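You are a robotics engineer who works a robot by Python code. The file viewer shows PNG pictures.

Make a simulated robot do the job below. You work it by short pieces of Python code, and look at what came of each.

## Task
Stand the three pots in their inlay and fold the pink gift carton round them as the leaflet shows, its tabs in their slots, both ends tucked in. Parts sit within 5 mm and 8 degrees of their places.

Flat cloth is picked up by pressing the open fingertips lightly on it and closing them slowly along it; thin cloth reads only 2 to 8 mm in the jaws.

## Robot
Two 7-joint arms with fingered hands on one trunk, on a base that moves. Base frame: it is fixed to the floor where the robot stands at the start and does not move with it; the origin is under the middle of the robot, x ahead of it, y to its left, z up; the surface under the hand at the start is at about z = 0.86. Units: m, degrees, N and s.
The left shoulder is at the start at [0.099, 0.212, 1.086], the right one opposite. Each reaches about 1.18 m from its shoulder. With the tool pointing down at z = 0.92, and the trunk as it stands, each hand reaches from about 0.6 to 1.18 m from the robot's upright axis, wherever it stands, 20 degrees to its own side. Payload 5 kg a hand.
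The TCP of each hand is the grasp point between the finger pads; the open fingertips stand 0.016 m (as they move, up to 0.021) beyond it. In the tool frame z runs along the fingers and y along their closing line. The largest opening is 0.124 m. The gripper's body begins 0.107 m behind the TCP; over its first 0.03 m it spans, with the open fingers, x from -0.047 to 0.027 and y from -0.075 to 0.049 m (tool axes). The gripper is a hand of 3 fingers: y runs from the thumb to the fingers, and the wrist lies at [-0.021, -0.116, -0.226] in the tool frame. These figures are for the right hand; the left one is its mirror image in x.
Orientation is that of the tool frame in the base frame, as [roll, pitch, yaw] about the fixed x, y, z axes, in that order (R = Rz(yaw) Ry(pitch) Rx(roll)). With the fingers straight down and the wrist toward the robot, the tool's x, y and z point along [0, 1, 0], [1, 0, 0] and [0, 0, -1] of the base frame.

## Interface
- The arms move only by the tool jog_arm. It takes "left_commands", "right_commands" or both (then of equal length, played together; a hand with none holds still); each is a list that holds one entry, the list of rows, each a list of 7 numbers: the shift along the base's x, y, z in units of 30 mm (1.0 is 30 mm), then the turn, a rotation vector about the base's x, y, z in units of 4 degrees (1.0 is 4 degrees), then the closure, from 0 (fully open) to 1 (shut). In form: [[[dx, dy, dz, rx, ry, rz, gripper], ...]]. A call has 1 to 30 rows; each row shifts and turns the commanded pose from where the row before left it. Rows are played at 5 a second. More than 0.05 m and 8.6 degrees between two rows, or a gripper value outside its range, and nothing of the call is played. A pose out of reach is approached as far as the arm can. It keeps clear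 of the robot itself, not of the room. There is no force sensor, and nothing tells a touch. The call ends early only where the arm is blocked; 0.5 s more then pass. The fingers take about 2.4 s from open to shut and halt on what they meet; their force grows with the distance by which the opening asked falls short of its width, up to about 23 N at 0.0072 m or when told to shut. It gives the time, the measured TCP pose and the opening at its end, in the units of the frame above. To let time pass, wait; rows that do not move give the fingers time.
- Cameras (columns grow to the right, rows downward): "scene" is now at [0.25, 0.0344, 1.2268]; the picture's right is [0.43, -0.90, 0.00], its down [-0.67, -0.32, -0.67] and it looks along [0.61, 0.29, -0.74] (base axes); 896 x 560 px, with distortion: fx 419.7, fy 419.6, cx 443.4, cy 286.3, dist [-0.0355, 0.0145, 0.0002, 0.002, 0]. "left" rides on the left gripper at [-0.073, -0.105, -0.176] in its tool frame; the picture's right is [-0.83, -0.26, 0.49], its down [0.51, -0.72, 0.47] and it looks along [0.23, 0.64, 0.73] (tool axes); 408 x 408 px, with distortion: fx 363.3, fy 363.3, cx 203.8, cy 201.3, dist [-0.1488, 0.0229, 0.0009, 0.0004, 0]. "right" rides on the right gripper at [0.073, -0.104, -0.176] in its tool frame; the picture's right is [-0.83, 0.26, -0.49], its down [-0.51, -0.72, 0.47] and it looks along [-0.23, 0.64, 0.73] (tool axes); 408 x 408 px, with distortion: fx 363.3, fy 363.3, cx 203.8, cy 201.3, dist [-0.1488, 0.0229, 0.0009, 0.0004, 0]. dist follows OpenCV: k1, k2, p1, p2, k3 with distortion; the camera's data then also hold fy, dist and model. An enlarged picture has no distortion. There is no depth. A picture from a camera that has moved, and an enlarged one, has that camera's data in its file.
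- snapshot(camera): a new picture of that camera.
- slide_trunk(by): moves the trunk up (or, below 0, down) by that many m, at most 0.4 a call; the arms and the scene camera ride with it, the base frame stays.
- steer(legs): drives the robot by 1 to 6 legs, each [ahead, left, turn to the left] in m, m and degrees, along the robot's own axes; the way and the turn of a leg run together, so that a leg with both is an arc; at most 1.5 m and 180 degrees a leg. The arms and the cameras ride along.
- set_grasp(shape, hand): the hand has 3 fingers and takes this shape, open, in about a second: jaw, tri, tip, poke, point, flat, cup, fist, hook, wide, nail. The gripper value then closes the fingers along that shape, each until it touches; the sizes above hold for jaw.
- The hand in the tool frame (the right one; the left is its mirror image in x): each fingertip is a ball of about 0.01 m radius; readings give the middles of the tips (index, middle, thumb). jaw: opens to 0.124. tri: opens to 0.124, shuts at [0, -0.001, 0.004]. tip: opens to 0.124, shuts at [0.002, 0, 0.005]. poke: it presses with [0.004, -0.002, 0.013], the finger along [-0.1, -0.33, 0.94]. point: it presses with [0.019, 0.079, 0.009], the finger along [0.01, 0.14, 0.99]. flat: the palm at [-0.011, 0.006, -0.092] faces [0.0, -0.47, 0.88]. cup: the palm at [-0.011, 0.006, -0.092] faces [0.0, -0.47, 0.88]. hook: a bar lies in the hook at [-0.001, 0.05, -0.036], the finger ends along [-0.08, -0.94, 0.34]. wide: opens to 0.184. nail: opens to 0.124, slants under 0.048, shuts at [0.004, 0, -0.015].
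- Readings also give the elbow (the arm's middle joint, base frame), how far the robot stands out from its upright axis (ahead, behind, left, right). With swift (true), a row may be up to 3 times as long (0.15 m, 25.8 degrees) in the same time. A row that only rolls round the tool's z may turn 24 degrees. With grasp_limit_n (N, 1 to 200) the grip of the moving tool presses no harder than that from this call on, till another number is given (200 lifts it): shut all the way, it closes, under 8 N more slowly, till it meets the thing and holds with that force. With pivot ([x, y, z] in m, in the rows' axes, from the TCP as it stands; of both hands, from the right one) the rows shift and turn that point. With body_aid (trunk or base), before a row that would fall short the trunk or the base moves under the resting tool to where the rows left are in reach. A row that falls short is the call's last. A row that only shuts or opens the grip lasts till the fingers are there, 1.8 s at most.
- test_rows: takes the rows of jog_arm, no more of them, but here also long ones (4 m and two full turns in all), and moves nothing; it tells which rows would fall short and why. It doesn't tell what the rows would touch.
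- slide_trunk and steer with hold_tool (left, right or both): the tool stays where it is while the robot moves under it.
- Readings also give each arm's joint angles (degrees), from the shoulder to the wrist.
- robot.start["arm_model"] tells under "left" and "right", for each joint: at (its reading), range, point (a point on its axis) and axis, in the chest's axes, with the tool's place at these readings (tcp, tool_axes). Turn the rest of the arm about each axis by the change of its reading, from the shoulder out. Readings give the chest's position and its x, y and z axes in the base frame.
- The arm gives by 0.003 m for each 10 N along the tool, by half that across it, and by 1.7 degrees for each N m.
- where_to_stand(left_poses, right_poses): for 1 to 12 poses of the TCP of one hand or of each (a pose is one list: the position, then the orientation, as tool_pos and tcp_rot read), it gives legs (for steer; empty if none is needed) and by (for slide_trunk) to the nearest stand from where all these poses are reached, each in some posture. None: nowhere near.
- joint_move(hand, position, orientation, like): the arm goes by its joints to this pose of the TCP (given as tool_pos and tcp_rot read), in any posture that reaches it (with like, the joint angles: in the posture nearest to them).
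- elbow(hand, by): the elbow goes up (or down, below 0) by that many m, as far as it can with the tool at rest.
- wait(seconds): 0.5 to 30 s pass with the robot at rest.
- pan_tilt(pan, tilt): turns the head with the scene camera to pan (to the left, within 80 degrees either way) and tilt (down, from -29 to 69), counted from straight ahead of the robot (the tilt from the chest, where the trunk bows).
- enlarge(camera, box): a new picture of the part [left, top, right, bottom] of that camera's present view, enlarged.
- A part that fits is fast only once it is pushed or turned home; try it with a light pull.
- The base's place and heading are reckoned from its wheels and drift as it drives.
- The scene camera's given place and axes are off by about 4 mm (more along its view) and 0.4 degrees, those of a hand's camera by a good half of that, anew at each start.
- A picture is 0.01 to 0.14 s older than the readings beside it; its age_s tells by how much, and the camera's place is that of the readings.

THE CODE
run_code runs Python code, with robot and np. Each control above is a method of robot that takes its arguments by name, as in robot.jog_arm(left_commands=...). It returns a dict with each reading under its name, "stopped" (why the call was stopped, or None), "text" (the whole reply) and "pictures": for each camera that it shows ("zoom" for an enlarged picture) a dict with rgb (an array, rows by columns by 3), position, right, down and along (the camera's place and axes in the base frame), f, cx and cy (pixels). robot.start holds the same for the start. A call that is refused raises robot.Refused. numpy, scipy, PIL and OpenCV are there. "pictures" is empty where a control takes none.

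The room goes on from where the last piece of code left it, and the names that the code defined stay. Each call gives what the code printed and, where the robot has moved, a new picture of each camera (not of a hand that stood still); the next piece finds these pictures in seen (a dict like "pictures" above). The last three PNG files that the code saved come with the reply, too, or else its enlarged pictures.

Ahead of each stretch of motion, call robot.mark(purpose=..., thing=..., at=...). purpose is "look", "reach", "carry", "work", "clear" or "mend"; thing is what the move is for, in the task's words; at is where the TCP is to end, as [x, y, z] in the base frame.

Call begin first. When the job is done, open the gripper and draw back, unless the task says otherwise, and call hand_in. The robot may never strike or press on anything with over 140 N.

Request:
begin()

```text
The code runs in /workdir/runs/start0.
t: 0.0
left_tool_pos: [0.6407, 0.5831, 1.1301]
left_tcp_rot: [-179.9, 0.0, 90.0]
left_finger_gap: 0.1238
left_shape: jaw
left_fingertips: [[-0.0088, 0.0711, 0.0032], [0.0165, 0.0713, 0.0047], [-0.0004, -0.0718, 0.0023]]
left_joint angles: [88.3, 72.4, -5.5, 101.4, 75.1, -103.1, 12.9]
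left_elbow: [0.2364, 0.6655, 1.0246]
right_tool_pos: [0.685, -0.1089, 1.0491]
right_tcp_rot: [180.0, -0.1, 90.0]
right_finger_gap: 0.1236
right_shape: jaw
right_fingertips: [[0.0093, 0.0709, 0.0041], [-0.016, 0.0726, 0.0055], [-0.0001, -0.0726, 0.0022]]
right_joint angles: [110.9, 36.0, -44.8, 121.5, 57.2, -115.2, 61.2]
right_elbow: [0.492, -0.4741, 1.0047]
trunk travel left (down, up): [-0.275, 0.288]
robot x, y, heading: [0.0, -0.0042, 0.1]
stands out: [0.781, 0.297, 0.749, 0.566]
chest position: [0.0832, 0.0, 1.0976]
chest axes: [[0.8074, 0.0, -0.59], [0.0, 1.0, 0.0], [0.59, 0.0, 0.8074]]
head pan, tilt: [25.5, 47.6]
at 0 s; pictures: scene, right, left
```

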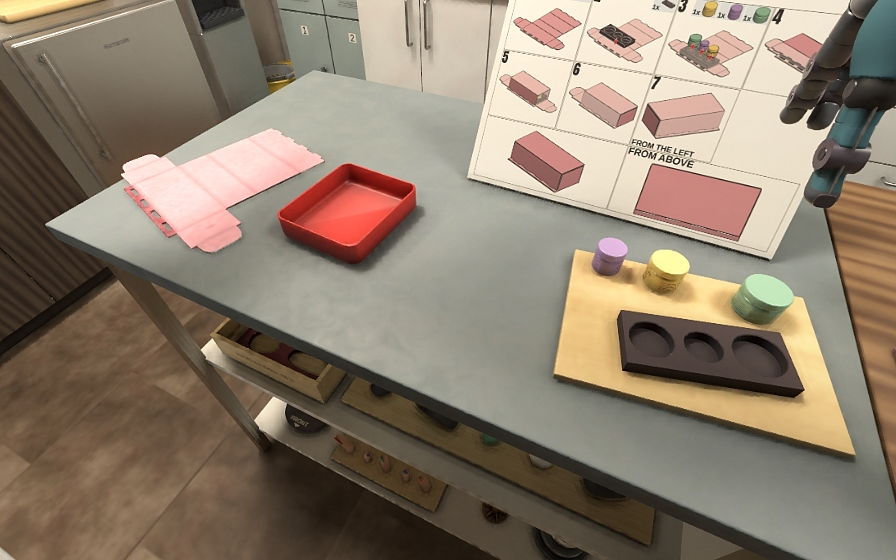

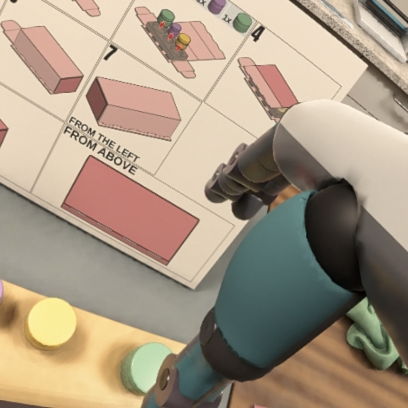

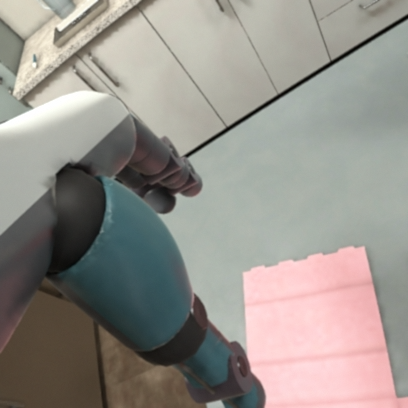

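```python
import json
print(robot.start.keys())
for k,v in robot.start.items():
    if k not in ('pictures','text'): print(k, v)
from PIL import Image
def save(p,name):
    Image.fromarray(np.asarray(p['rgb']).astype('uint8')).save(name)
r=robot.enlarge(camera='scene',box=[470,0,830,260]); save(r['pictures']['zoom'],'a.png')
print({k:v for k,v in r['pictures']['zoom'].items() if k!='rgb'})
r=robot.enlarge(camera='scene',box=[110,110,340,260]); save(r['pictures']['zoom'],'b.png')
r=robot.enlarge(camera='scene',box=[550,220,870,460]); save(r['pictures']['zoom'],'c.png')
```

```text
dict_keys(['stopped', 'text', 't', 'left_tool_pos', 'left_tcp_rot', 'left_finger_gap', 'left_shape', 'left_fingertips', 'left_joint angles', 'left_elbow', 'right_tool_pos', 'right_tcp_rot', 'right_finger_gap', 'right_shape', 'right_fingertips', 'right_joint angles', 'right_elbow', 'trunk travel left (down, up)', 'robot x, y, heading', 'stands out', 'chest position', 'chest axes', 'head pan, tilt', 'pictures', 'arm_model'])
stopped None
t 0.0
left_tool_pos [0.6407, 0.5831, 1.1301]
left_tcp_rot [-179.9, 0.0, 90.0]
left_finger_gap 0.1238
left_shape jaw
left_fingertips [[-0.0088, 0.0711, 0.0032], [0.0165, 0.0713, 0.0047], [-0.0004, -0.0718, 0.0023]]
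left_joint angles [88.3, 72.4, -5.5, 101.4, 75.1, -103.1, 12.9]
left_elbow [0.2364, 0.6655, 1.0246]
right_tool_pos [0.685, -0.1089, 1.0491]
right_tcp_rot [180.0, -0.1, 90.0]
right_finger_gap 0.1236
right_shape jaw
right_fingertips [[0.0093, 0.0709, 0.0041], [-0.016, 0.0726, 0.0055], [-0.0001, -0.0726, 0.0022]]
right_joint angles [110.9, 36.0, -44.8, 121.5, 57.2, -115.2, 61.2]
right_elbow [0.492, -0.4741, 1.0047]
trunk travel left (down, up) [-0.275, 0.288]
robot x, y, heading [0.0, -0.0042, 0.1]
stands out [0.781, 0.297, 0.749, 0.566]
chest position [0.0832, 0.0, 1.0976]
chest axes [[0.8074, 0.0, -0.59], [0.0, 1.0, 0.0], [0.59, 0.0, 0.8074]]
head pan, tilt [25.5, 47.6]
arm_model {'left': {'at': [88.31, 72.44, -5.5, 101.44, 75.05, -103.09, 12.94], 'range': [[-66.0, 170.0], [-23.0, 147.0], [-147.0, 147.0], [2.0, 144.0], [-164.0, 164.0], [-115.0, 115.0], [-172.0, 172.0]], 'point': [[0.02, 0.1279, 0.0], [0.02, 0.2117, 0.0], [0.0633, 0.3486, -0.0013], [0.1686, 0.6668, 0.0314], [0.1884, 0.6694, 0.1758], [0.2059, 0.6041, 0.4684], [0.2586, 0.6041, 0.4524]], 'axis': [[0.0, -1.0, 0.0], [0.0295, 0.0, 0.9996], [-0.3016, -0.9534, 0.0089], [0.9458, -0.3003, -0.1238], [-0.0585, 0.2175, -0.9743], [-0.0648, -0.9747, -0.2137], [-0.957, 0.0001, 0.29]], 'slides': [False, False, False, False, False, False, False], 'tcp': [0.4324, 0.5827, 0.3546], 'tool_axes': [[-0.0001, 1.0, -0.0005], [0.8075, 0.0004, 0.5898], [0.5898, -0.0004, -0.8075]]}, 'right': {'at': [110.88, 36.02, -44.77, 121.46, 57.24, -115.17, 61.16], 'range': [[-66.0, 170.0], [-23.0, 147.0], [-147.0, 147.0], [2.0, 144.0], [-164.0, 164.0], [-115.0, 115.0], [-172.0, 172.0]], 'point': [[0.02, -0.128, 0.0], [0.02, -0.2117, 0.0], [0.1284, -0.2961, 0.0414], [0.3863, -0.4726, 0.167], [0.3724, -0.368, 0.2675], [0.2883, -0.1299, 0.4301], [0.3409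, -0.1299, 0.4141]], 'axis': [[0.0, -1.0, 0.0], [0.3564, 0.0, -0.9344], [0.7557, -0.5881, 0.2882], [-0.6411, -0.5742, 0.5092], [-0.2802, 0.7928, 0.5413], [0.2539, -0.4826, 0.8382], [0.957, -0.0002, -0.29]], 'slides': [False, False, False, False, False, False, False], 'tcp': [0.5148, -0.1086, 0.3163], 'tool_axes': [[0.0003, 1.0, 0.0002], [0.8076, -0.0004, 0.5898], [0.5898, 0.0, -0.8076]]}}
{'position': array([0.25  , 0.0344, 1.2268]), 'right': array([ 0.4304, -0.9026,  0.    ]), 'down': array([-0.6664, -0.3178, -0.6745]), 'along': array([ 0.6088,  0.2903, -0.7383]), 'f': 890.5, 'cx': 3.2, 'cy': 618.9, 'age_s': 0.097}
at 0 s; pictures: a.png, b.png, c.png
```

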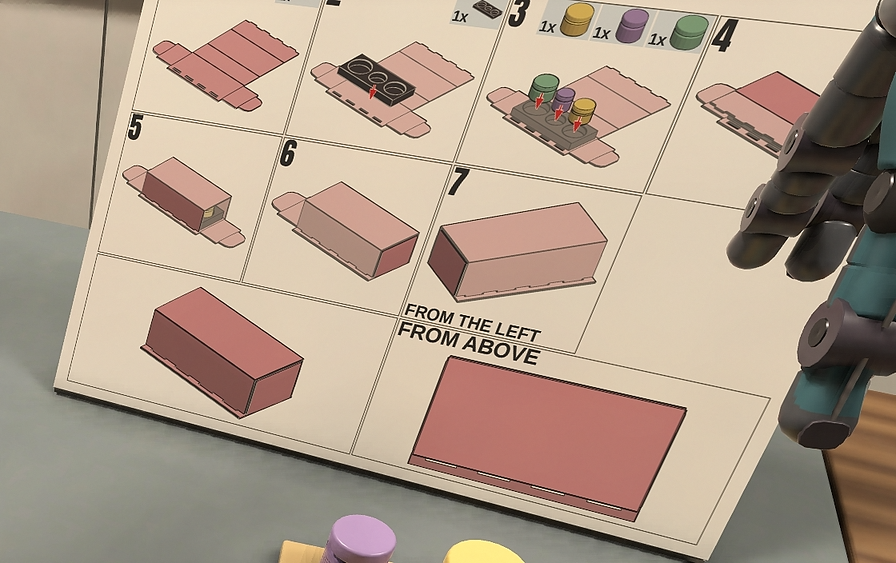

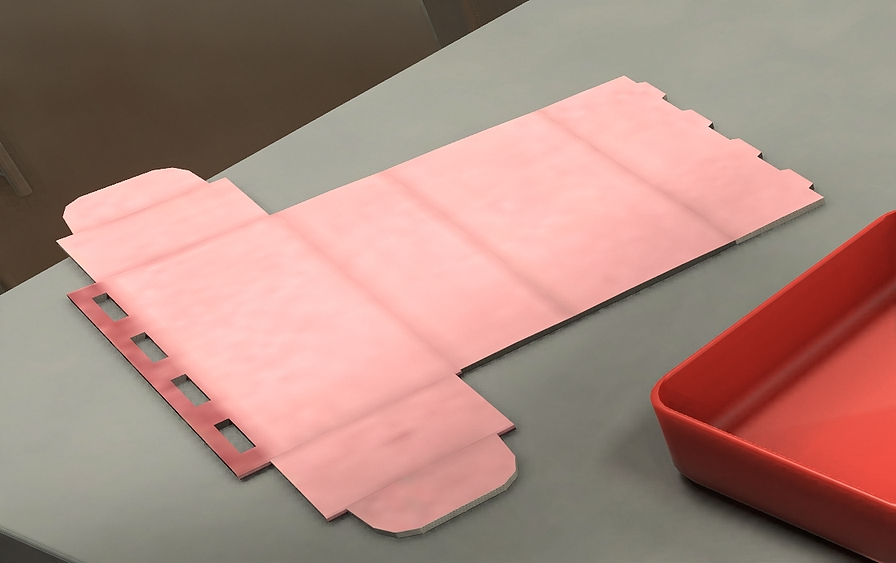

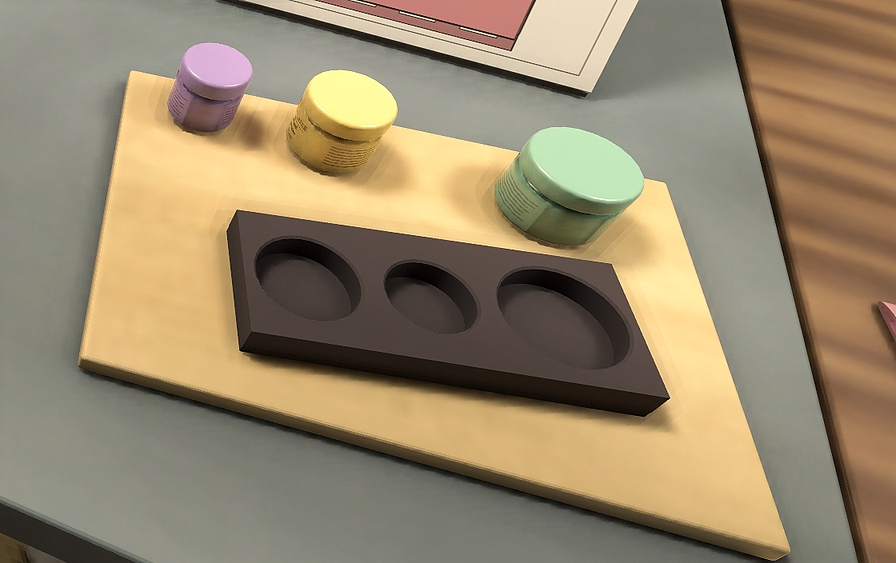

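```python
robot.mark(purpose='look',thing='leaflet',at=robot.start['right_tool_pos'])
r=robot.pan_tilt(pan=10,tilt=30)
print(r['text'])
p=r['pictures']['scene']; print({k:v for k,v in p.items() if k!='rgb'})
```

```text
t: 1.2
left_tool_pos: [0.6407, 0.5831, 1.1301]
left_tcp_rot: [-179.9, 0.0, 90.0]
left_finger_gap: 0.1238
left_shape: jaw
left_fingertips: [[-0.0088, 0.0711, 0.0032], [0.0165, 0.0713, 0.0047], [-0.0004, -0.0718, 0.0023]]
left_joint angles: [88.3, 72.4, -5.5, 101.4, 75.1, -103.1, 12.9]
left_elbow: [0.2364, 0.6655, 1.0246]
right_tool_pos: [0.685, -0.1089, 1.0491]
right_tcp_rot: [180.0, -0.1, 90.0]
right_finger_gap: 0.1235
right_shape: jaw
right_fingertips: [[0.0093, 0.0709, 0.0041], [-0.016, 0.0726, 0.0055], [-0.0001, -0.0726, 0.0022]]
right_joint angles: [110.9, 36.0, -44.8, 121.5, 57.2, -115.2, 61.2]
right_elbow: [0.492, -0.4741, 1.0047]
trunk travel left (down, up): [-0.275, 0.288]
robot x, y, heading: [0.0, -0.0042, 0.1]
stands out: [0.781, 0.297, 0.749, 0.566]
chest position: [0.0832, 0.0, 1.0976]
chest axes: [[0.8074, 0.0, -0.59], [0.0, 1.0, 0.0], [0.59, 0.0, 0.8074]]
head pan, tilt: [10.0, 30.0]
Traceback (most recent call last):
  File "code2", line 4, in <module>
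    p=r['pictures']['scene']; print({k:v for k,v in p.items() if k!='rgb'})
      ~~~~~~~~~~~~~^^^^^^^^^
KeyError: 'scene'
at 1 s; pictures: scene
```

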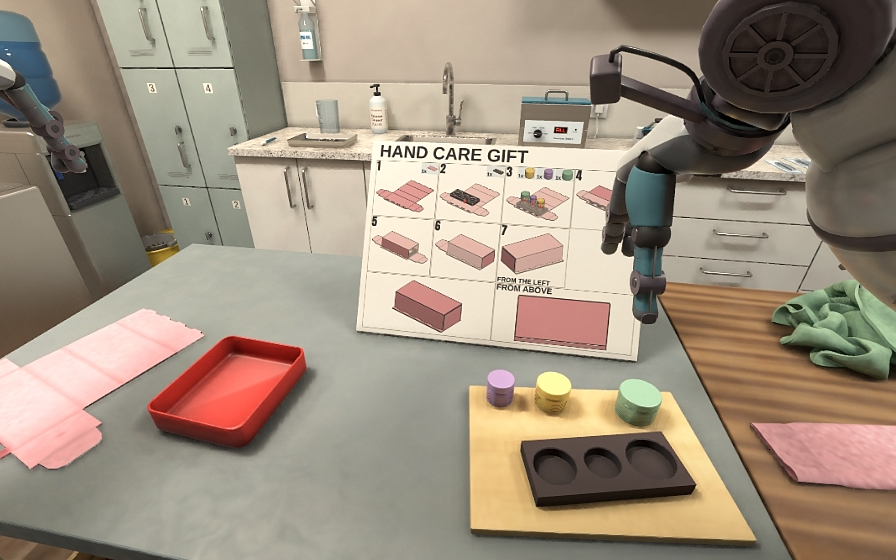

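```python
def zoom(cam,box,name):
    r=robot.enlarge(camera=cam,box=box); p=r['pictures']['zoom']; save(p,name); return p
zoom('scene',[365,135,505,225],'a.png')
zoom('scene',[495,150,635,240],'b.png')
zoom('right',[200,10,360,170],'c.png')
S1=seen['scene']
print({k:v for k,v in S1.items() if k!='rgb'})
```

```text
{'position': array([0.2679, 0.0158, 1.2533]), 'right': array([ 0.1734, -0.9848,  0.    ]), 'down': array([-0.4927, -0.0868, -0.8658]), 'along': array([ 0.8527,  0.1502, -0.5003]), 'f': 419.7, 'cx': 443.4, 'cy': 286.3, 'fy': 419.6, 'dist': array([-0.0355,  0.0145,  0.0002,  0.002 ,  0.    ]), 'model': 'radial', 'age_s': 0.092}
at 1 s; pictures: a.png, b.png, c.png
```

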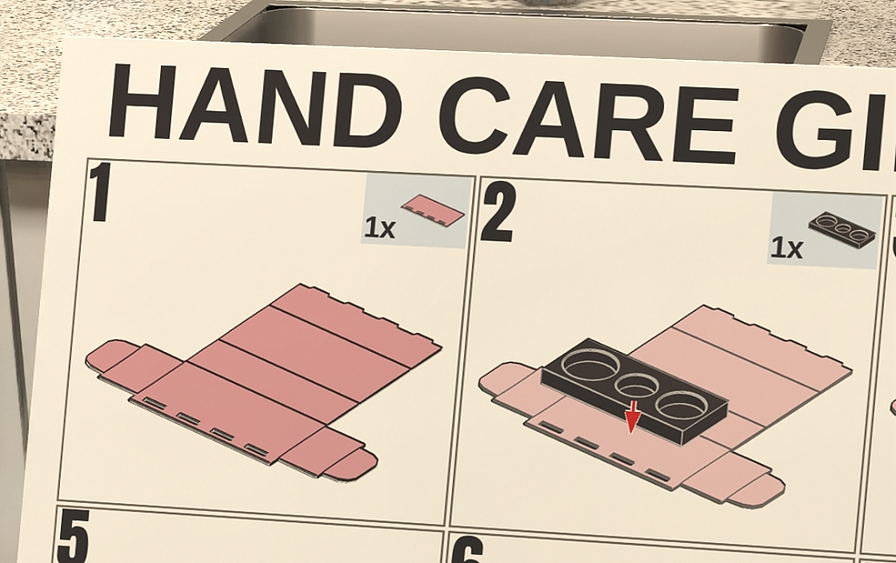

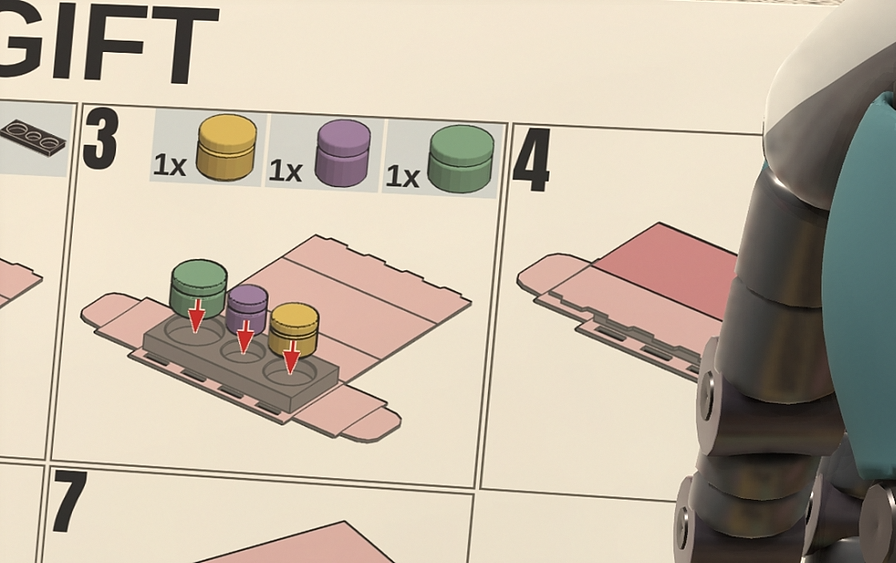

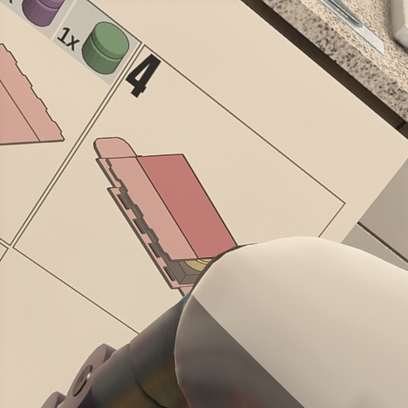

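```python
zoom('scene',[365,210,505,290],'a.png')
zoom('scene',[480,215,620,300],'b.png')
zoom('scene',[375,265,625,355],'c.png')
```

```text
at 1 s; pictures: a.png, b.png, c.png
```

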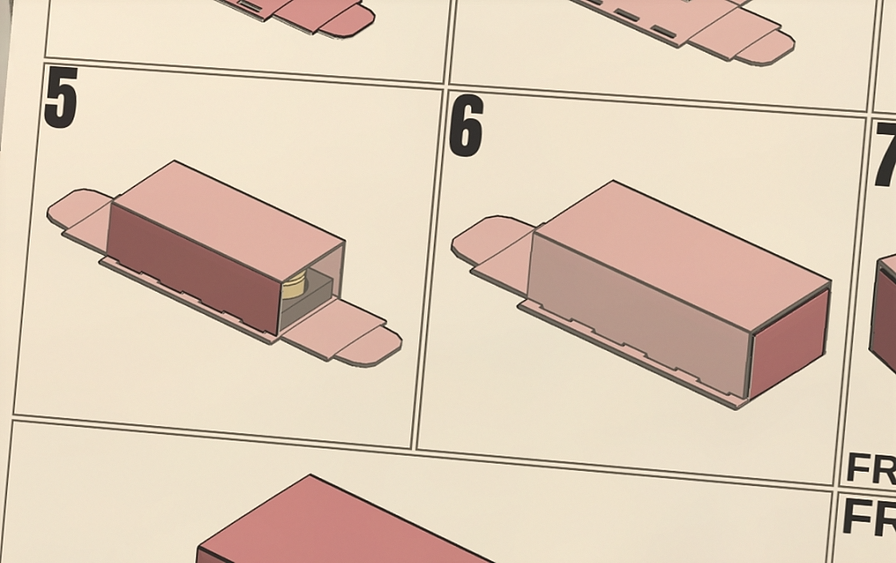

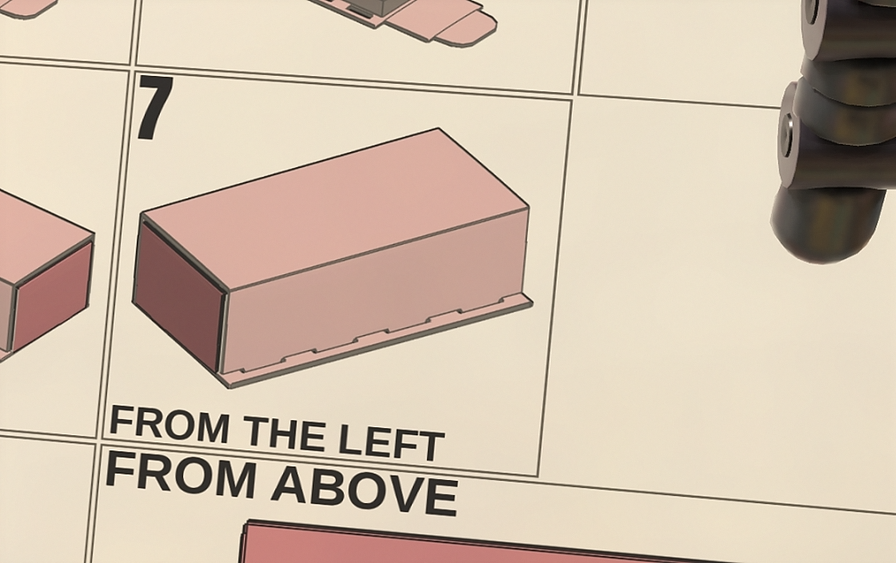

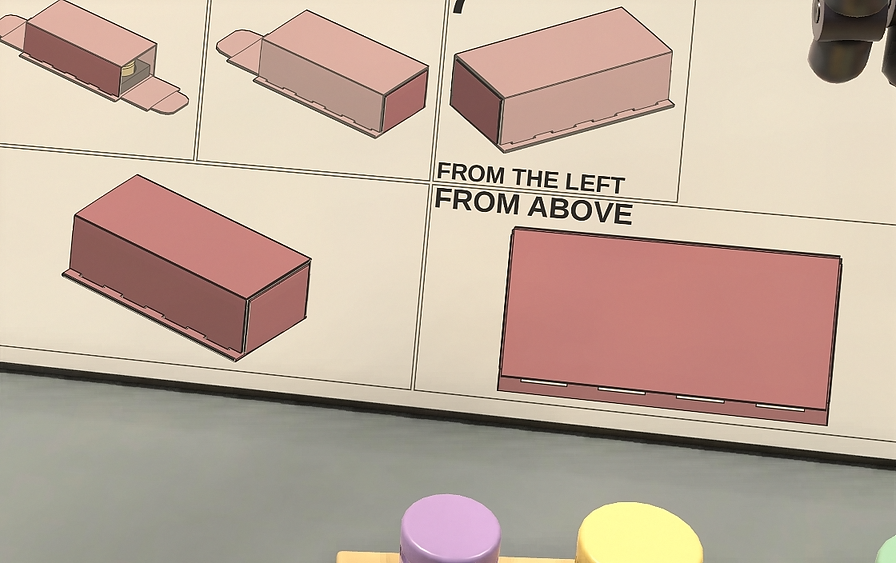

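```python
S0=robot.start['pictures']['scene']
robot.mark(purpose='look',thing='pink gift carton',at=robot.start['left_tool_pos'])
r=robot.pan_tilt(pan=52,tilt=40)
S2=robot.snapshot(camera='scene')['pictures']['scene']
print({k:v for k,v in S2.items() if k!='rgb'})
L0=robot.snapshot(camera='left')['pictures']['left']
print({k:v for k,v in L0.items() if k!='rgb'})
```

```text
{'position': array([0.2306, 0.0678, 1.2378]), 'right': array([ 0.789 , -0.6144,  0.    ]), 'down': array([-0.3948, -0.507 , -0.7662]), 'along': array([ 0.4708,  0.6045, -0.6426]), 'f': 419.7, 'cx': 443.4, 'cy': 286.3, 'fy': 419.6, 'dist': array([-0.0355,  0.0145,  0.0002,  0.002 ,  0.    ]), 'model': 'radial', 'age_s': 0.077}
{'position': array([0.5365, 0.5105, 1.3042]), 'right': array([-0.262 , -0.8302, -0.492 ]), 'down': array([-0.7209,  0.5073, -0.4722]), 'along': array([ 0.6416,  0.2309, -0.7314]), 'f': 363.3, 'cx': 203.8, 'cy': 201.3, 'fy': 363.3, 'dist': array([-0.1488,  0.0229,  0.0009,  0.0004,  0.    ]), 'model': 'radial', 'age_s': 0.11}
at 3 s; pictures: scene
```

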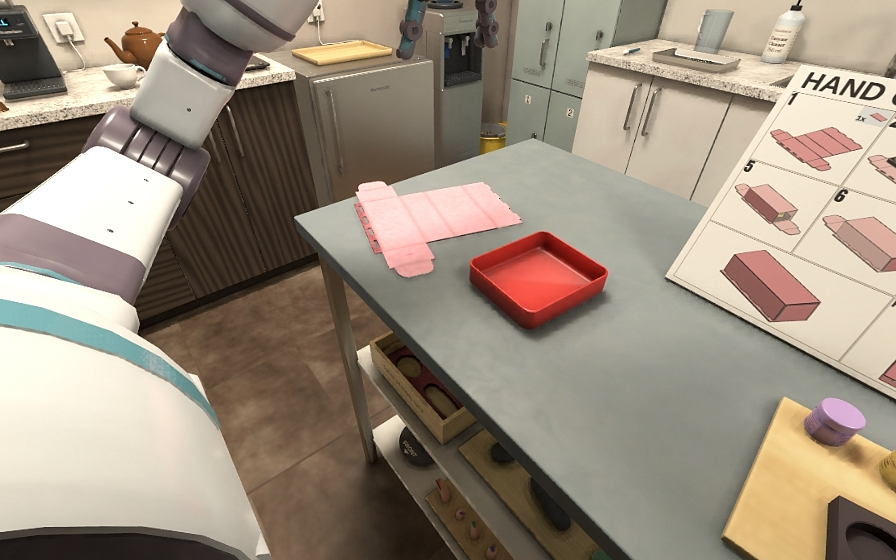

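```python
import cv2
from scipy.spatial.transform import Rotation as Rot
def K(p): 
    return np.array([[p['f'],0,p['cx']],[0,p.get('fy',p['f']),p['cy']],[0,0,1.]])
def D(p): return np.array(p.get('dist',np.zeros(5)),float)
def Rc(p):
    M=np.array([p['right'],p['down'],p['along']],float)
    u,s,vt=np.linalg.svd(M); return u@vt
def proj(p,X):
    X=np.asarray(X,float); sh=X.shape[:-1]
    Xc=(X.reshape(-1,3)-np.array(p['position']))@Rc(p).T
    x=Xc[:,0]/Xc[:,2]; y=Xc[:,1]/Xc[:,2]
    k1,k2,p1,p2,k3=D(p); r2=x*x+y*y; rad=1+k1*r2+k2*r2*r2+k3*r2**3
    xd=x*rad+2*p1*x*y+p2*(r2+2*x*x); yd=y*rad+p1*(r2+2*y*y)+2*p2*x*y
    k=K(p); out=np.stack([k[0,0]*xd+k[0,2],k[1,1]*yd+k[1,2]],-1)
    out[Xc[:,2]<=0]=-1e4
    return out.reshape(*sh,2)
def ray(p,uv):
    n=cv2.undistortPointsIter(np.array([[uv]],float),K(p),D(p),None,None,(3,50,1e-10))[0,0]
    d=Rc(p).T@np.array([n[0],n[1],1.]); return d/np.linalg.norm(d)
def bp(p,uv,z):
    d=ray(p,uv); o=np.array(p['position']); return o+d*(z-o[2])/d[2]
def tri(obs):
    A=np.zeros((3,3)); b=np.zeros(3)
    for p,uv in obs:
        d=ray(p,uv); M=np.eye(3)-np.outer(d,d); A+=M; b+=M@np.array(p['position'])
    X=np.linalg.solve(A,b)
    return X,[float(np.linalg.norm((np.eye(3)-np.outer(ray(p,uv),ray(p,uv)))@(X-np.array(p['position'])))) for p,uv in obs]
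def topview(p,z,x0,x1,y0,y1,res,name,grid=0.05):
    xs=np.arange(x1,x0,-res); ys=np.arange(y1,y0,-res)
    Y,X=np.meshgrid(ys,xs); P=np.stack([X,Y,np.full_like(X,z)],-1)
    uv=proj(p,P).astype('float32')
    im=cv2.remap(np.asarray(p['rgb']).astype('uint8'),uv[...,0],uv[...,1],cv2.INTER_CUBIC)
    im=np.ascontiguousarray(im)
    if grid:
        ov=im.copy()
        for gx in np.arange(np.ceil(x0/grid)*grid,x1,grid):
            r_=int(round((x1-gx)/res)); cv2.line(ov,(0,r_),(im.shape[1],r_),(0,0,255),1); cv2.putText(im,'%.2f'%gx,(2,r_-2),0,0.4,(0,0,255),1);cv2.putText(ov,'%.2f'%gx,(2,r_-2),0,0.4,(0,0,255),1)
        for gy in np.arange(np.ceil(y0/grid)*grid,y1,grid):
            c=int(round((y1-gy)/res)); cv2.line(ov,(c,0),(c,im.shape[0]),(0,0,255),1); cv2.putText(im,'%.2f'%gy,(c+2,12),0,0.4,(0,0,255),1);cv2.putText(ov,'%.2f'%gy,(c+2,12),0,0.4,(0,0,255),1)
        im=cv2.addWeighted(im,0.7,ov,0.3,0)
    Image.fromarray(im).save(name); return im
topview(S0,0.86,0.3,1.15,-0.35,0.95,0.001,'a.png')
Z2=zoom('scene',[345,165,535,285],'b.png')
print({k:v for k,v in Z2.items() if k!='rgb'})
ZL=zoom('left',[230,230,408,408],'c.png')
```

```text
{'position': array([0.2306, 0.0678, 1.2378]), 'right': array([ 0.789 , -0.6144,  0.    ]), 'down': array([-0.3948, -0.507 , -0.7662]), 'along': array([ 0.4708,  0.6045, -0.6426]), 'f': 1957.3, 'cx': 465.0, 'cy': 569.0, 'age_s': 0.077}
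at 3 s; pictures: a.png, b.png, c.png
```

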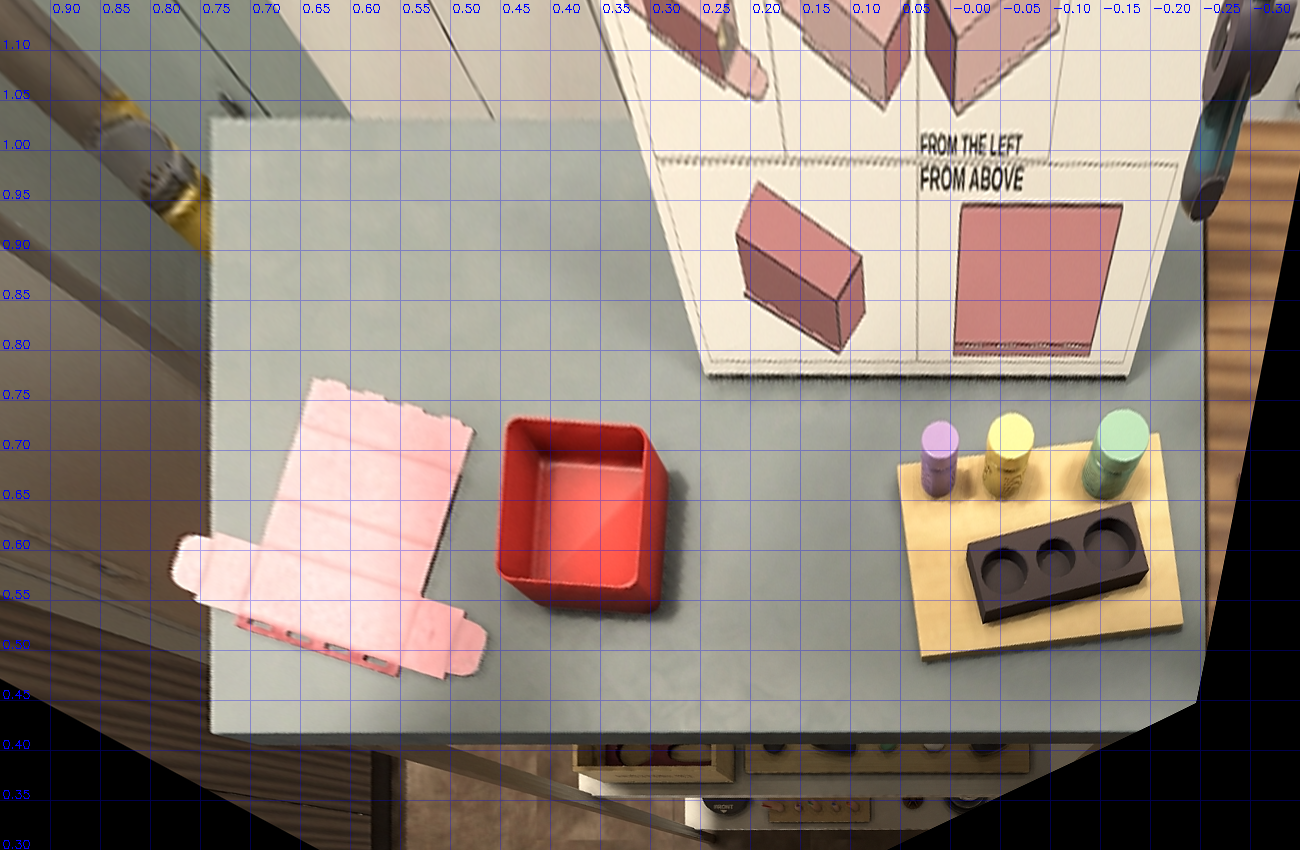

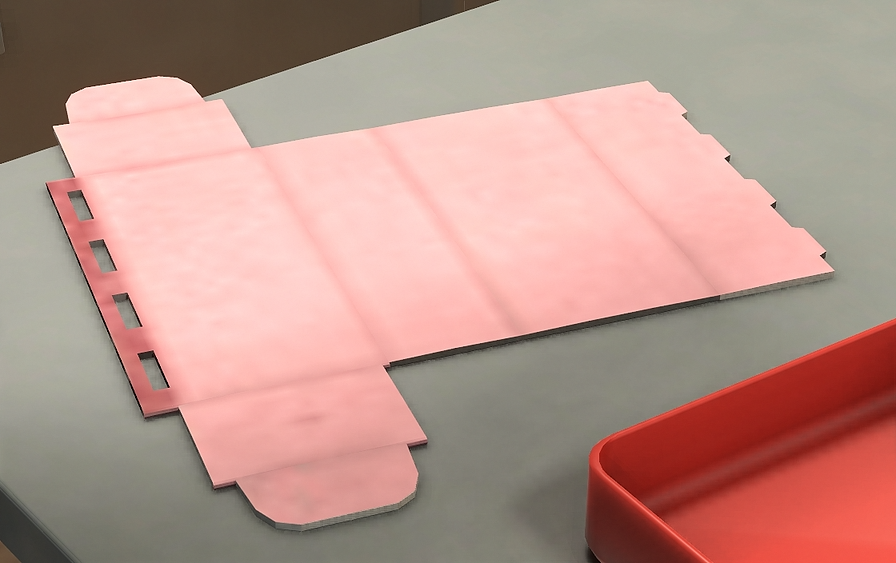

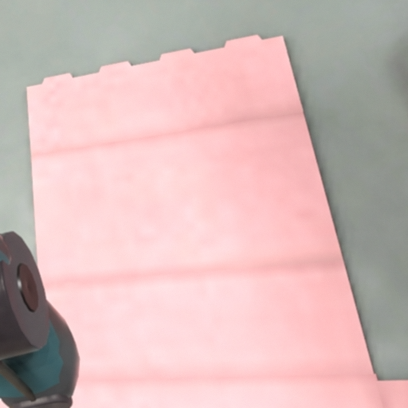

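```python
np.set_printoptions(precision=4,suppress=True)
print(tri([(Z2,(647,81)),(ZL,(26,87))]))
print(tri([(Z2,(833,270)),(ZL,(283,36))]))
print(tri([(Z2,(389,362)),(ZL,(374,375))]))
Z2a=zoom('scene',[350,175,440,235],'a.png')
Z2b=zoom('scene',[355,220,445,280],'b.png')
Z2c=zoom('scene',[440,175,530,235],'c.png')
```

```text
(array([0.7742, 0.6346, 0.8576]), [0.002297325434090457, 0.002297325434090499])
(array([0.7227, 0.4755, 0.8592]), [0.002184344682937844, 0.002184344682937944])
(array([0.5578, 0.528 , 0.8581]), [0.0016908478422231958, 0.0016908478422231184])
at 3 s; pictures: a.png, b.png, c.png
```

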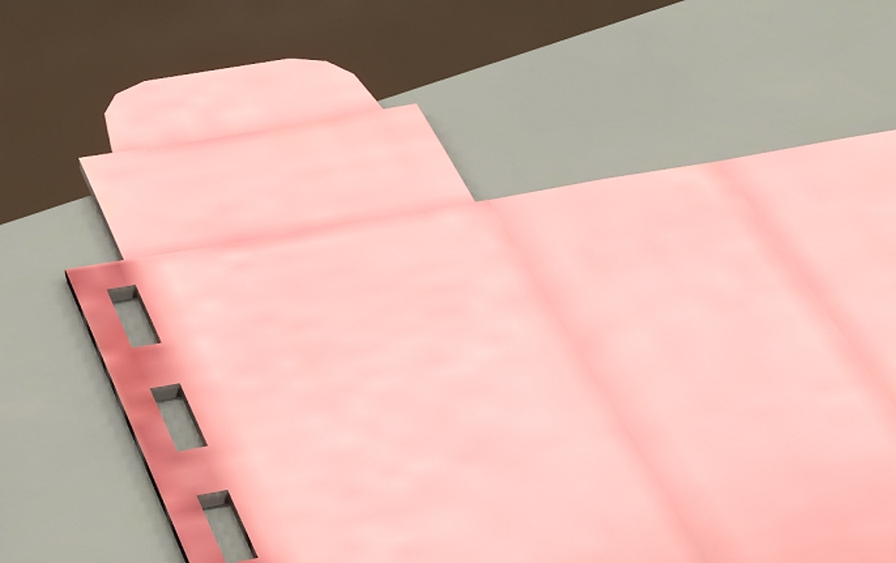

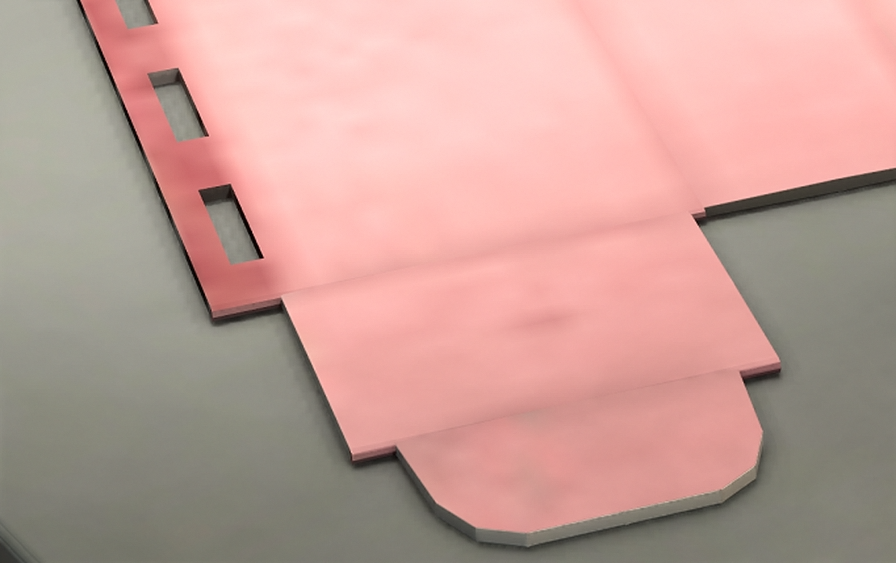

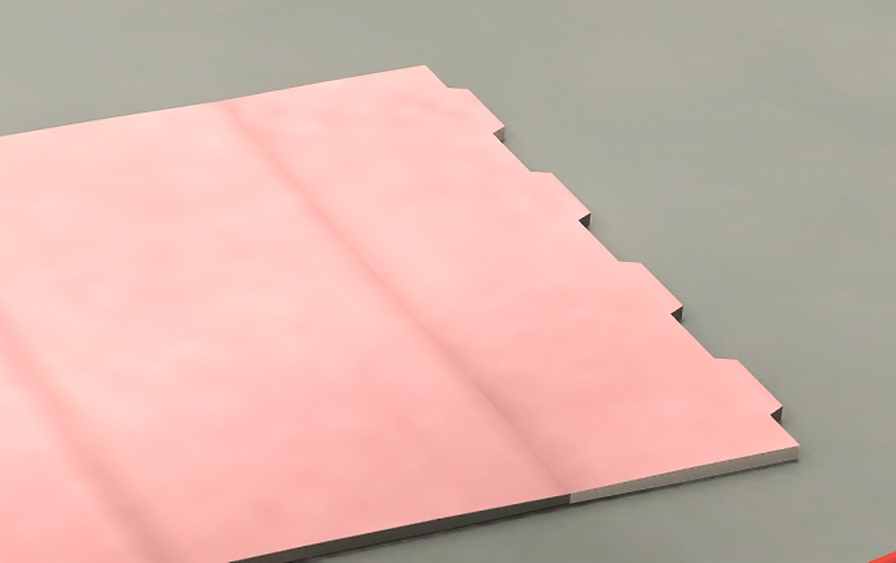

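```python
zt=0.861
pts=dict(
 lipL=(Z2a,(66,270)), lipR=(Z2b,(212,311)),
 flapL_fr_root=(Z2a,(124,260)), flapL_fr=(Z2a,(80,157)), flapL_bk=(Z2a,(416,104)), flapL_bk_root=(Z2a,(476,201)),
 tongL_a=(Z2a,(113,151)), tongL_b=(Z2a,(105,114)), tongL_c=(Z2a,(145,81)), tongL_d=(Z2a,(290,58)), tongL_e=(Z2a,(354,73)),tongL_f=(Z2a,(383,108)),
 s1a=(Z2a,(107,289)), s1b=(Z2a,(135,285)), s1c=(Z2a,(160,343)), s1d=(Z2a,(133,347)),
 s2a=(Z2a,(150,388)), s2b=(Z2a,(180,383)), s2c=(Z2a,(208,446)), s2d=(Z2a,(179,451)),
 s3a=(Z2b,(147,73)), s3b=(Z2b,(178,68)), s3c=(Z2b,(209,135)), s3d=(Z2b,(178,141)),
 s4a=(Z2b,(198,190)), s4b=(Z2b,(231,184)), s4c=(Z2b,(264,258)), s4d=(Z2b,(230,264)),
 flapR_fr_root=(Z2b,(282,296)), flapR_fr=(Z2b,(352,452)), flapR_bk=(Z2b,(780,362)), flapR_bk_root=(Z2b,(692,212)),
 tongR_a=(Z2b,(397,444)), tongR_b=(Z2b,(436,504)), tongR_b2=(Z2b,(476,528)), tongR_c=(Z2b,(526,533)), tongR_d=(Z2b,(722,489)), tongR_e=(Z2b,(762,432)), tongR_f=(Z2b,(740,371)),
 h1R=(Z2b,(705,207)), h1L=(Z2a,(492,198)), h2L=(Z2a,(715,162)), h2R=(Z2,(521,333)), h3R=(Z2c,(569,493)), h3L=(Z2c,(222,101)),
 endL=(Z2c,(425,65)), endR=(Z2c,(799,446)),
 t1a=(Z2c,(447,87)),t1b=(Z2c,(468,89)),t1c=(Z2c,(504,126)),t1d=(Z2c,(493,133)),
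 t4a=(Z2c,(714,358)),t4b=(Z2c,(737,360)),t4c=(Z2c,(782,406)),t4d=(Z2c,(770,414)),
)
W={k:bp(p,uv,zt) for k,(p,uv) in pts.items()}
u=(W['endL']+W['endR']-W['lipL']-W['lipR'])[:2]; u/=np.linalg.norm(u); v=np.array([-u[1],u[0]])
o=(W['lipL']+W['lipR'])[:2]/2
print('o',o,'yaw',np.degrees(np.arctan2(u[1],u[0])))
for k,w in W.items(): print(k,w[:2],(np.array([(w[:2]-o)@u,(w[:2]-o)@v])*1000).round(1))
print('thick',tri([(Z2c,(799,460)),(dict(Z2c,position=W['endR']+[0,0,1],right=[1,0,0],down=[0,-1,0],along=[0,0,-1]),(Z2c['cx'],Z2c['cy']))]))
```

```text
o [0.497  0.6298] yaw -17.670158077656534
lipL [0.522 0.709] [-0.2 83.1]
lipR [0.472  0.5505] [  0.2 -83.1]
flapL_fr_root [0.533  0.7056] [11.3 83.2]
flapL_fr [0.5473 0.7494] [ 11.6 129.2]
flapL_bk [0.6146 0.727 ] [ 82.6 128.4]
flapL_bk_root [0.6012 0.6834] [83.  82.7]
tongL_a [0.5539 0.7475] [ 18.5 129.5]
tongL_b [0.5608 0.7632] [ 20.2 146.5]
tongL_c [0.5749 0.7715] [ 31.3 158.7]
tongL_d [0.6049 0.7619] [ 62.7 158.6]
tongL_e [0.612  0.7474] [ 73.9 147. ]
tongL_f [0.6082 0.7297] [ 75.6 129. ]
s1a [0.5247 0.6974] [ 5.8 72.9]
s1b [0.5298 0.6954] [11.3 72.5]
s1c [0.5224 0.6728] [11.2 48.7]
s1d [0.5176 0.6746] [ 6. 49.]
s2a [0.5126 0.6593] [ 5.9 32.8]
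s2b [0.518  0.6574] [11.6 32.7]
s2c [0.5107 0.6345] [11.6  8.7]
s2d [0.5056 0.6363] [6.2 8.8]
s3a [0.5006 0.6212] [ 6.  -7.1]
s3b [0.5058 0.6192] [11.6 -7.4]
s3c [0.4989 0.5968] [ 11.8 -30.9]
s3d [0.4936 0.5984] [  6.3 -30.9]
s4a [0.4885 0.583 ] [  6.1 -47.2]
s4b [0.4939 0.5811] [ 11.9 -47.3]
s4c [0.4867 0.5584] [ 11.9 -71.1]
s4d [0.4813 0.5604] [  6.1 -70.9]
flapR_fr_root [0.4833 0.5471] [ 12.1 -82.9]
flapR_fr [0.4697 0.5039] [  12.2 -128.2]
flapR_bk [0.5373 0.4816] [  83.4 -128.9]
flapR_bk_root [0.5515 0.5253] [ 83.7 -83. ]
tongR_a [0.4764 0.5013] [  19.4 -128.7]
tongR_b [0.4729 0.4847] [  21.  -145.6]
tongR_b2 [0.4744 0.4759] [  25.2 -153.5]
tongR_c [0.4798 0.4701] [  32.1 -157.3]
tongR_d [0.5101 0.4605] [  63.8 -157.3]
tongR_e [0.5238 0.4684] [  74.5 -145.6]
tongR_f [0.5307 0.4836] [  76.5 -129. ]
h1R [0.5542 0.5252] [ 86.2 -82.3]
h1L [0.6044 0.6825] [86.3 82.8]
h2L [0.6491 0.6673] [133.5  81.9]
h2R [0.6011 0.5116] [135. -81.]
h3R [0.6734 0.4873] [211.3 -82.2]
h3L [0.7224 0.6437] [210.6  81.7]
endL [0.7672 0.63  ] [257.4  82.3]
endR [0.7177 0.4731] [257.8 -82.3]
t1a [0.764  0.6195] [257.5  71.3]
t1b [0.7669 0.6161] [261.3  68.9]
t1c [0.7614 0.5991] [261.2  51. ]
t1d [0.7574 0.5982] [257.7  49. ]
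t4a [0.728  0.5051] [258.  -48.6]
t4b [0.7309 0.5019] [261.7 -50.8]
t4c [0.7255 0.4849] [261.7 -68.7]
t4d [0.7217 0.4843] [258.2 -70.4]
thick (array([0.7178, 0.473 , 0.8581]), [0.0001759731492457325, 0.00017597314924572069])
at 3 s; pictures: none, as the robot has not moved
```

```python
robot.mark(purpose='look',thing='inlay and pots',at=robot.start['right_tool_pos'])
r=robot.pan_tilt(pan=-8,tilt=48)
S3=robot.snapshot(camera='scene')['pictures']['scene']
print({k:v for k,v in S3.items() if k!='rgb'})
R0=robot.snapshot(camera='right')['pictures']['right']
print({k:v for k,v in R0.items() if k!='rgb'})
c=proj(S3,[0.6,-0.08,0.88]); print(c)
Z3=zoom('scene',[int(c[0])-130,int(c[1])-95,int(c[0])+130,int(c[1])+70],'a.png')
ZR=zoom('right',[0,230,178,408],'b.png')
```

```text
{'position': array([ 0.2567, -0.0111,  1.2263]), 'right': array([-0.1384, -0.9904,  0.    ]), 'down': array([-0.7352,  0.1028, -0.67  ]), 'along': array([ 0.6636, -0.0927, -0.7424]), 'f': 419.7, 'cx': 443.4, 'cy': 286.3, 'fy': 419.6, 'dist': array([-0.0355,  0.0145,  0.0002,  0.002 ,  0.    ]), 'model': 'radial', 'age_s': 0.104}
{'position': array([ 0.5794, -0.0356,  1.2261]), 'right': array([ 0.2611, -0.8305,  0.4921]), 'down': array([-0.7223, -0.5062, -0.4712]), 'along': array([ 0.6404, -0.2324, -0.732 ]), 'f': 363.3, 'cx': 203.8, 'cy': 201.3, 'fy': 363.3, 'dist': array([-0.1488,  0.0229,  0.0009,  0.0004,  0.    ]), 'model': 'radial', 'age_s': 0.09}
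[461.1158 262.8507]
at 4 s; pictures: scene, a.png, b.png
```

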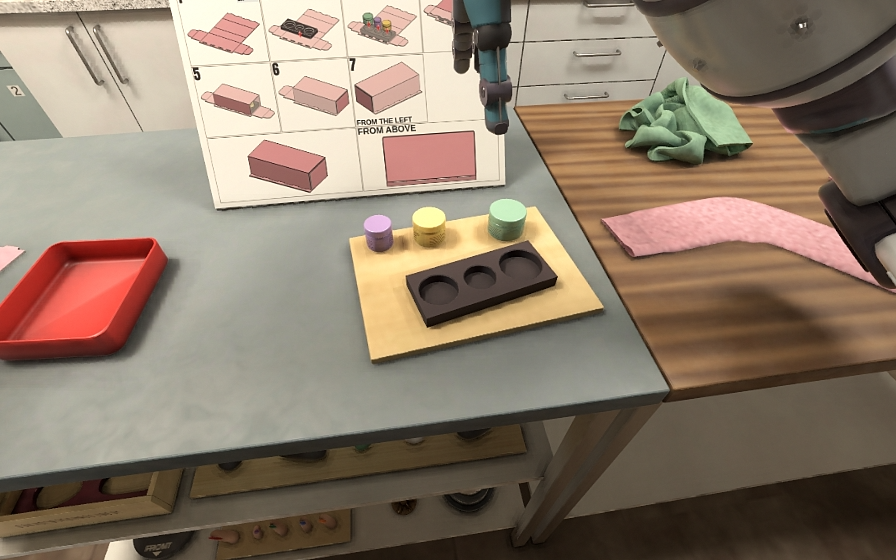

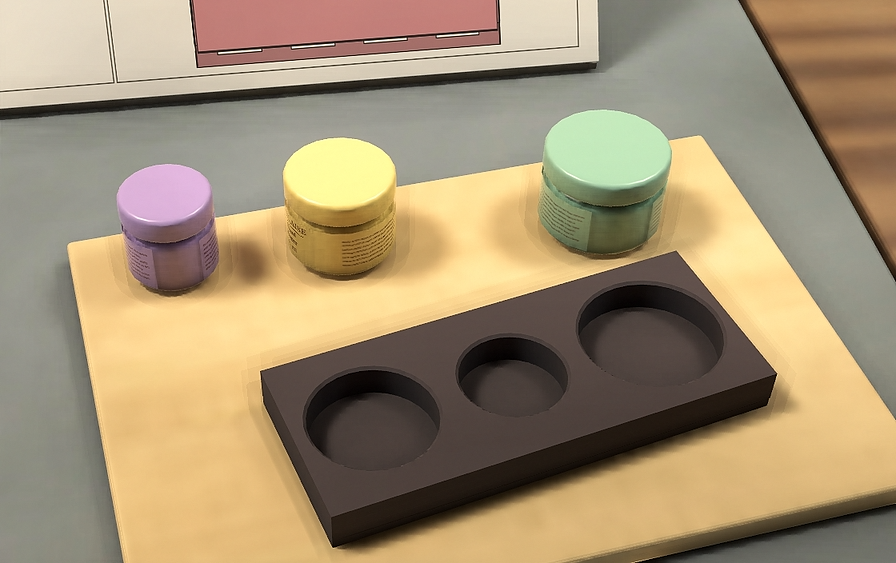

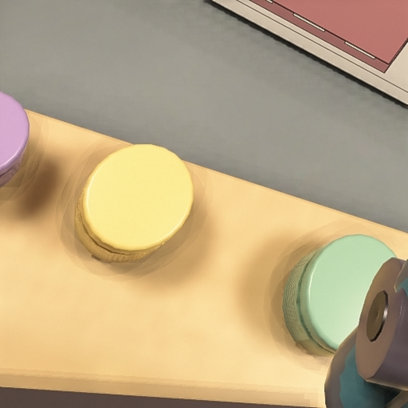

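```python
print('yellow top',tri([(Z3,(340,173)),(ZR,(138,197))]))
print('leaflet line',tri([(Z3,(500,44)),(ZR,(388,74))]))
def vert(p,top,uv):
    # height of the point below 'top' seen at uv
    d=ray(p,uv); o=np.array(p['position']); t=((top[:2]-o[:2])@d[:2])/(d[:2]@d[:2]); return (o+t*d)[2]
for zi in (0.880,0.885):
    I=[bp(Z3,uv,zi) for uv in [(261,371),(676,251),(776,374),(332,516)]]
    print(zi,np.array(I)); print([np.linalg.norm(I[i]-I[(i+1)%4]) for i in range(4)], vert(Z3,I[3],(334,547)), vert(Z3,I[2],(768,405)))
    print('yaw',np.degrees(np.arctan2(*( (I[1]+I[2]-I[0]-I[3])[[1,0]]))), 'c',np.mean(I,0))
Z3b=zoom('scene',[350,300,450,370],'a.png')
Z3c=zoom('scene',[395,235,565,335],'b.png')
Z3d=zoom('scene',[355,190,535,260],'c.png')
```

```text
yellow top (array([ 0.6593, -0.0491,  0.9039]), [0.0006750471768161728, 0.0006750471768161746])
leaflet line (array([ 0.7778, -0.1337,  0.8721]), [0.0008097838344304722, 0.0008097838344304566])
0.88 [[ 0.5884 -0.0142  0.88  ]
 [ 0.6276 -0.1684  0.88  ]
 [ 0.5632 -0.1848  0.88  ]
 [ 0.5242 -0.031   0.88  ]]
[np.float64(0.15909636709096167), np.float64(0.06648255693673402), np.float64(0.1587192261219816), np.float64(0.06634319408386177)] 0.8640767463443357 0.8646876708565485
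yaw -75.76459870728557 c [ 0.5758 -0.0996  0.88  ]
0.885 [[ 0.5836 -0.0142  0.885 ]
 [ 0.6222 -0.1662  0.885 ]
 [ 0.5587 -0.1823  0.885 ]
 [ 0.5203 -0.0307  0.885 ]]
[np.float64(0.15679927833712162), np.float64(0.06552265862693415), np.float64(0.15642758266079212), np.float64(0.06538530794346512)] 0.8693066518259362 0.8699087555972855
yaw -75.7645987072856 c [ 0.5712 -0.0983  0.885 ]
at 4 s; pictures: a.png, b.png, c.png
```

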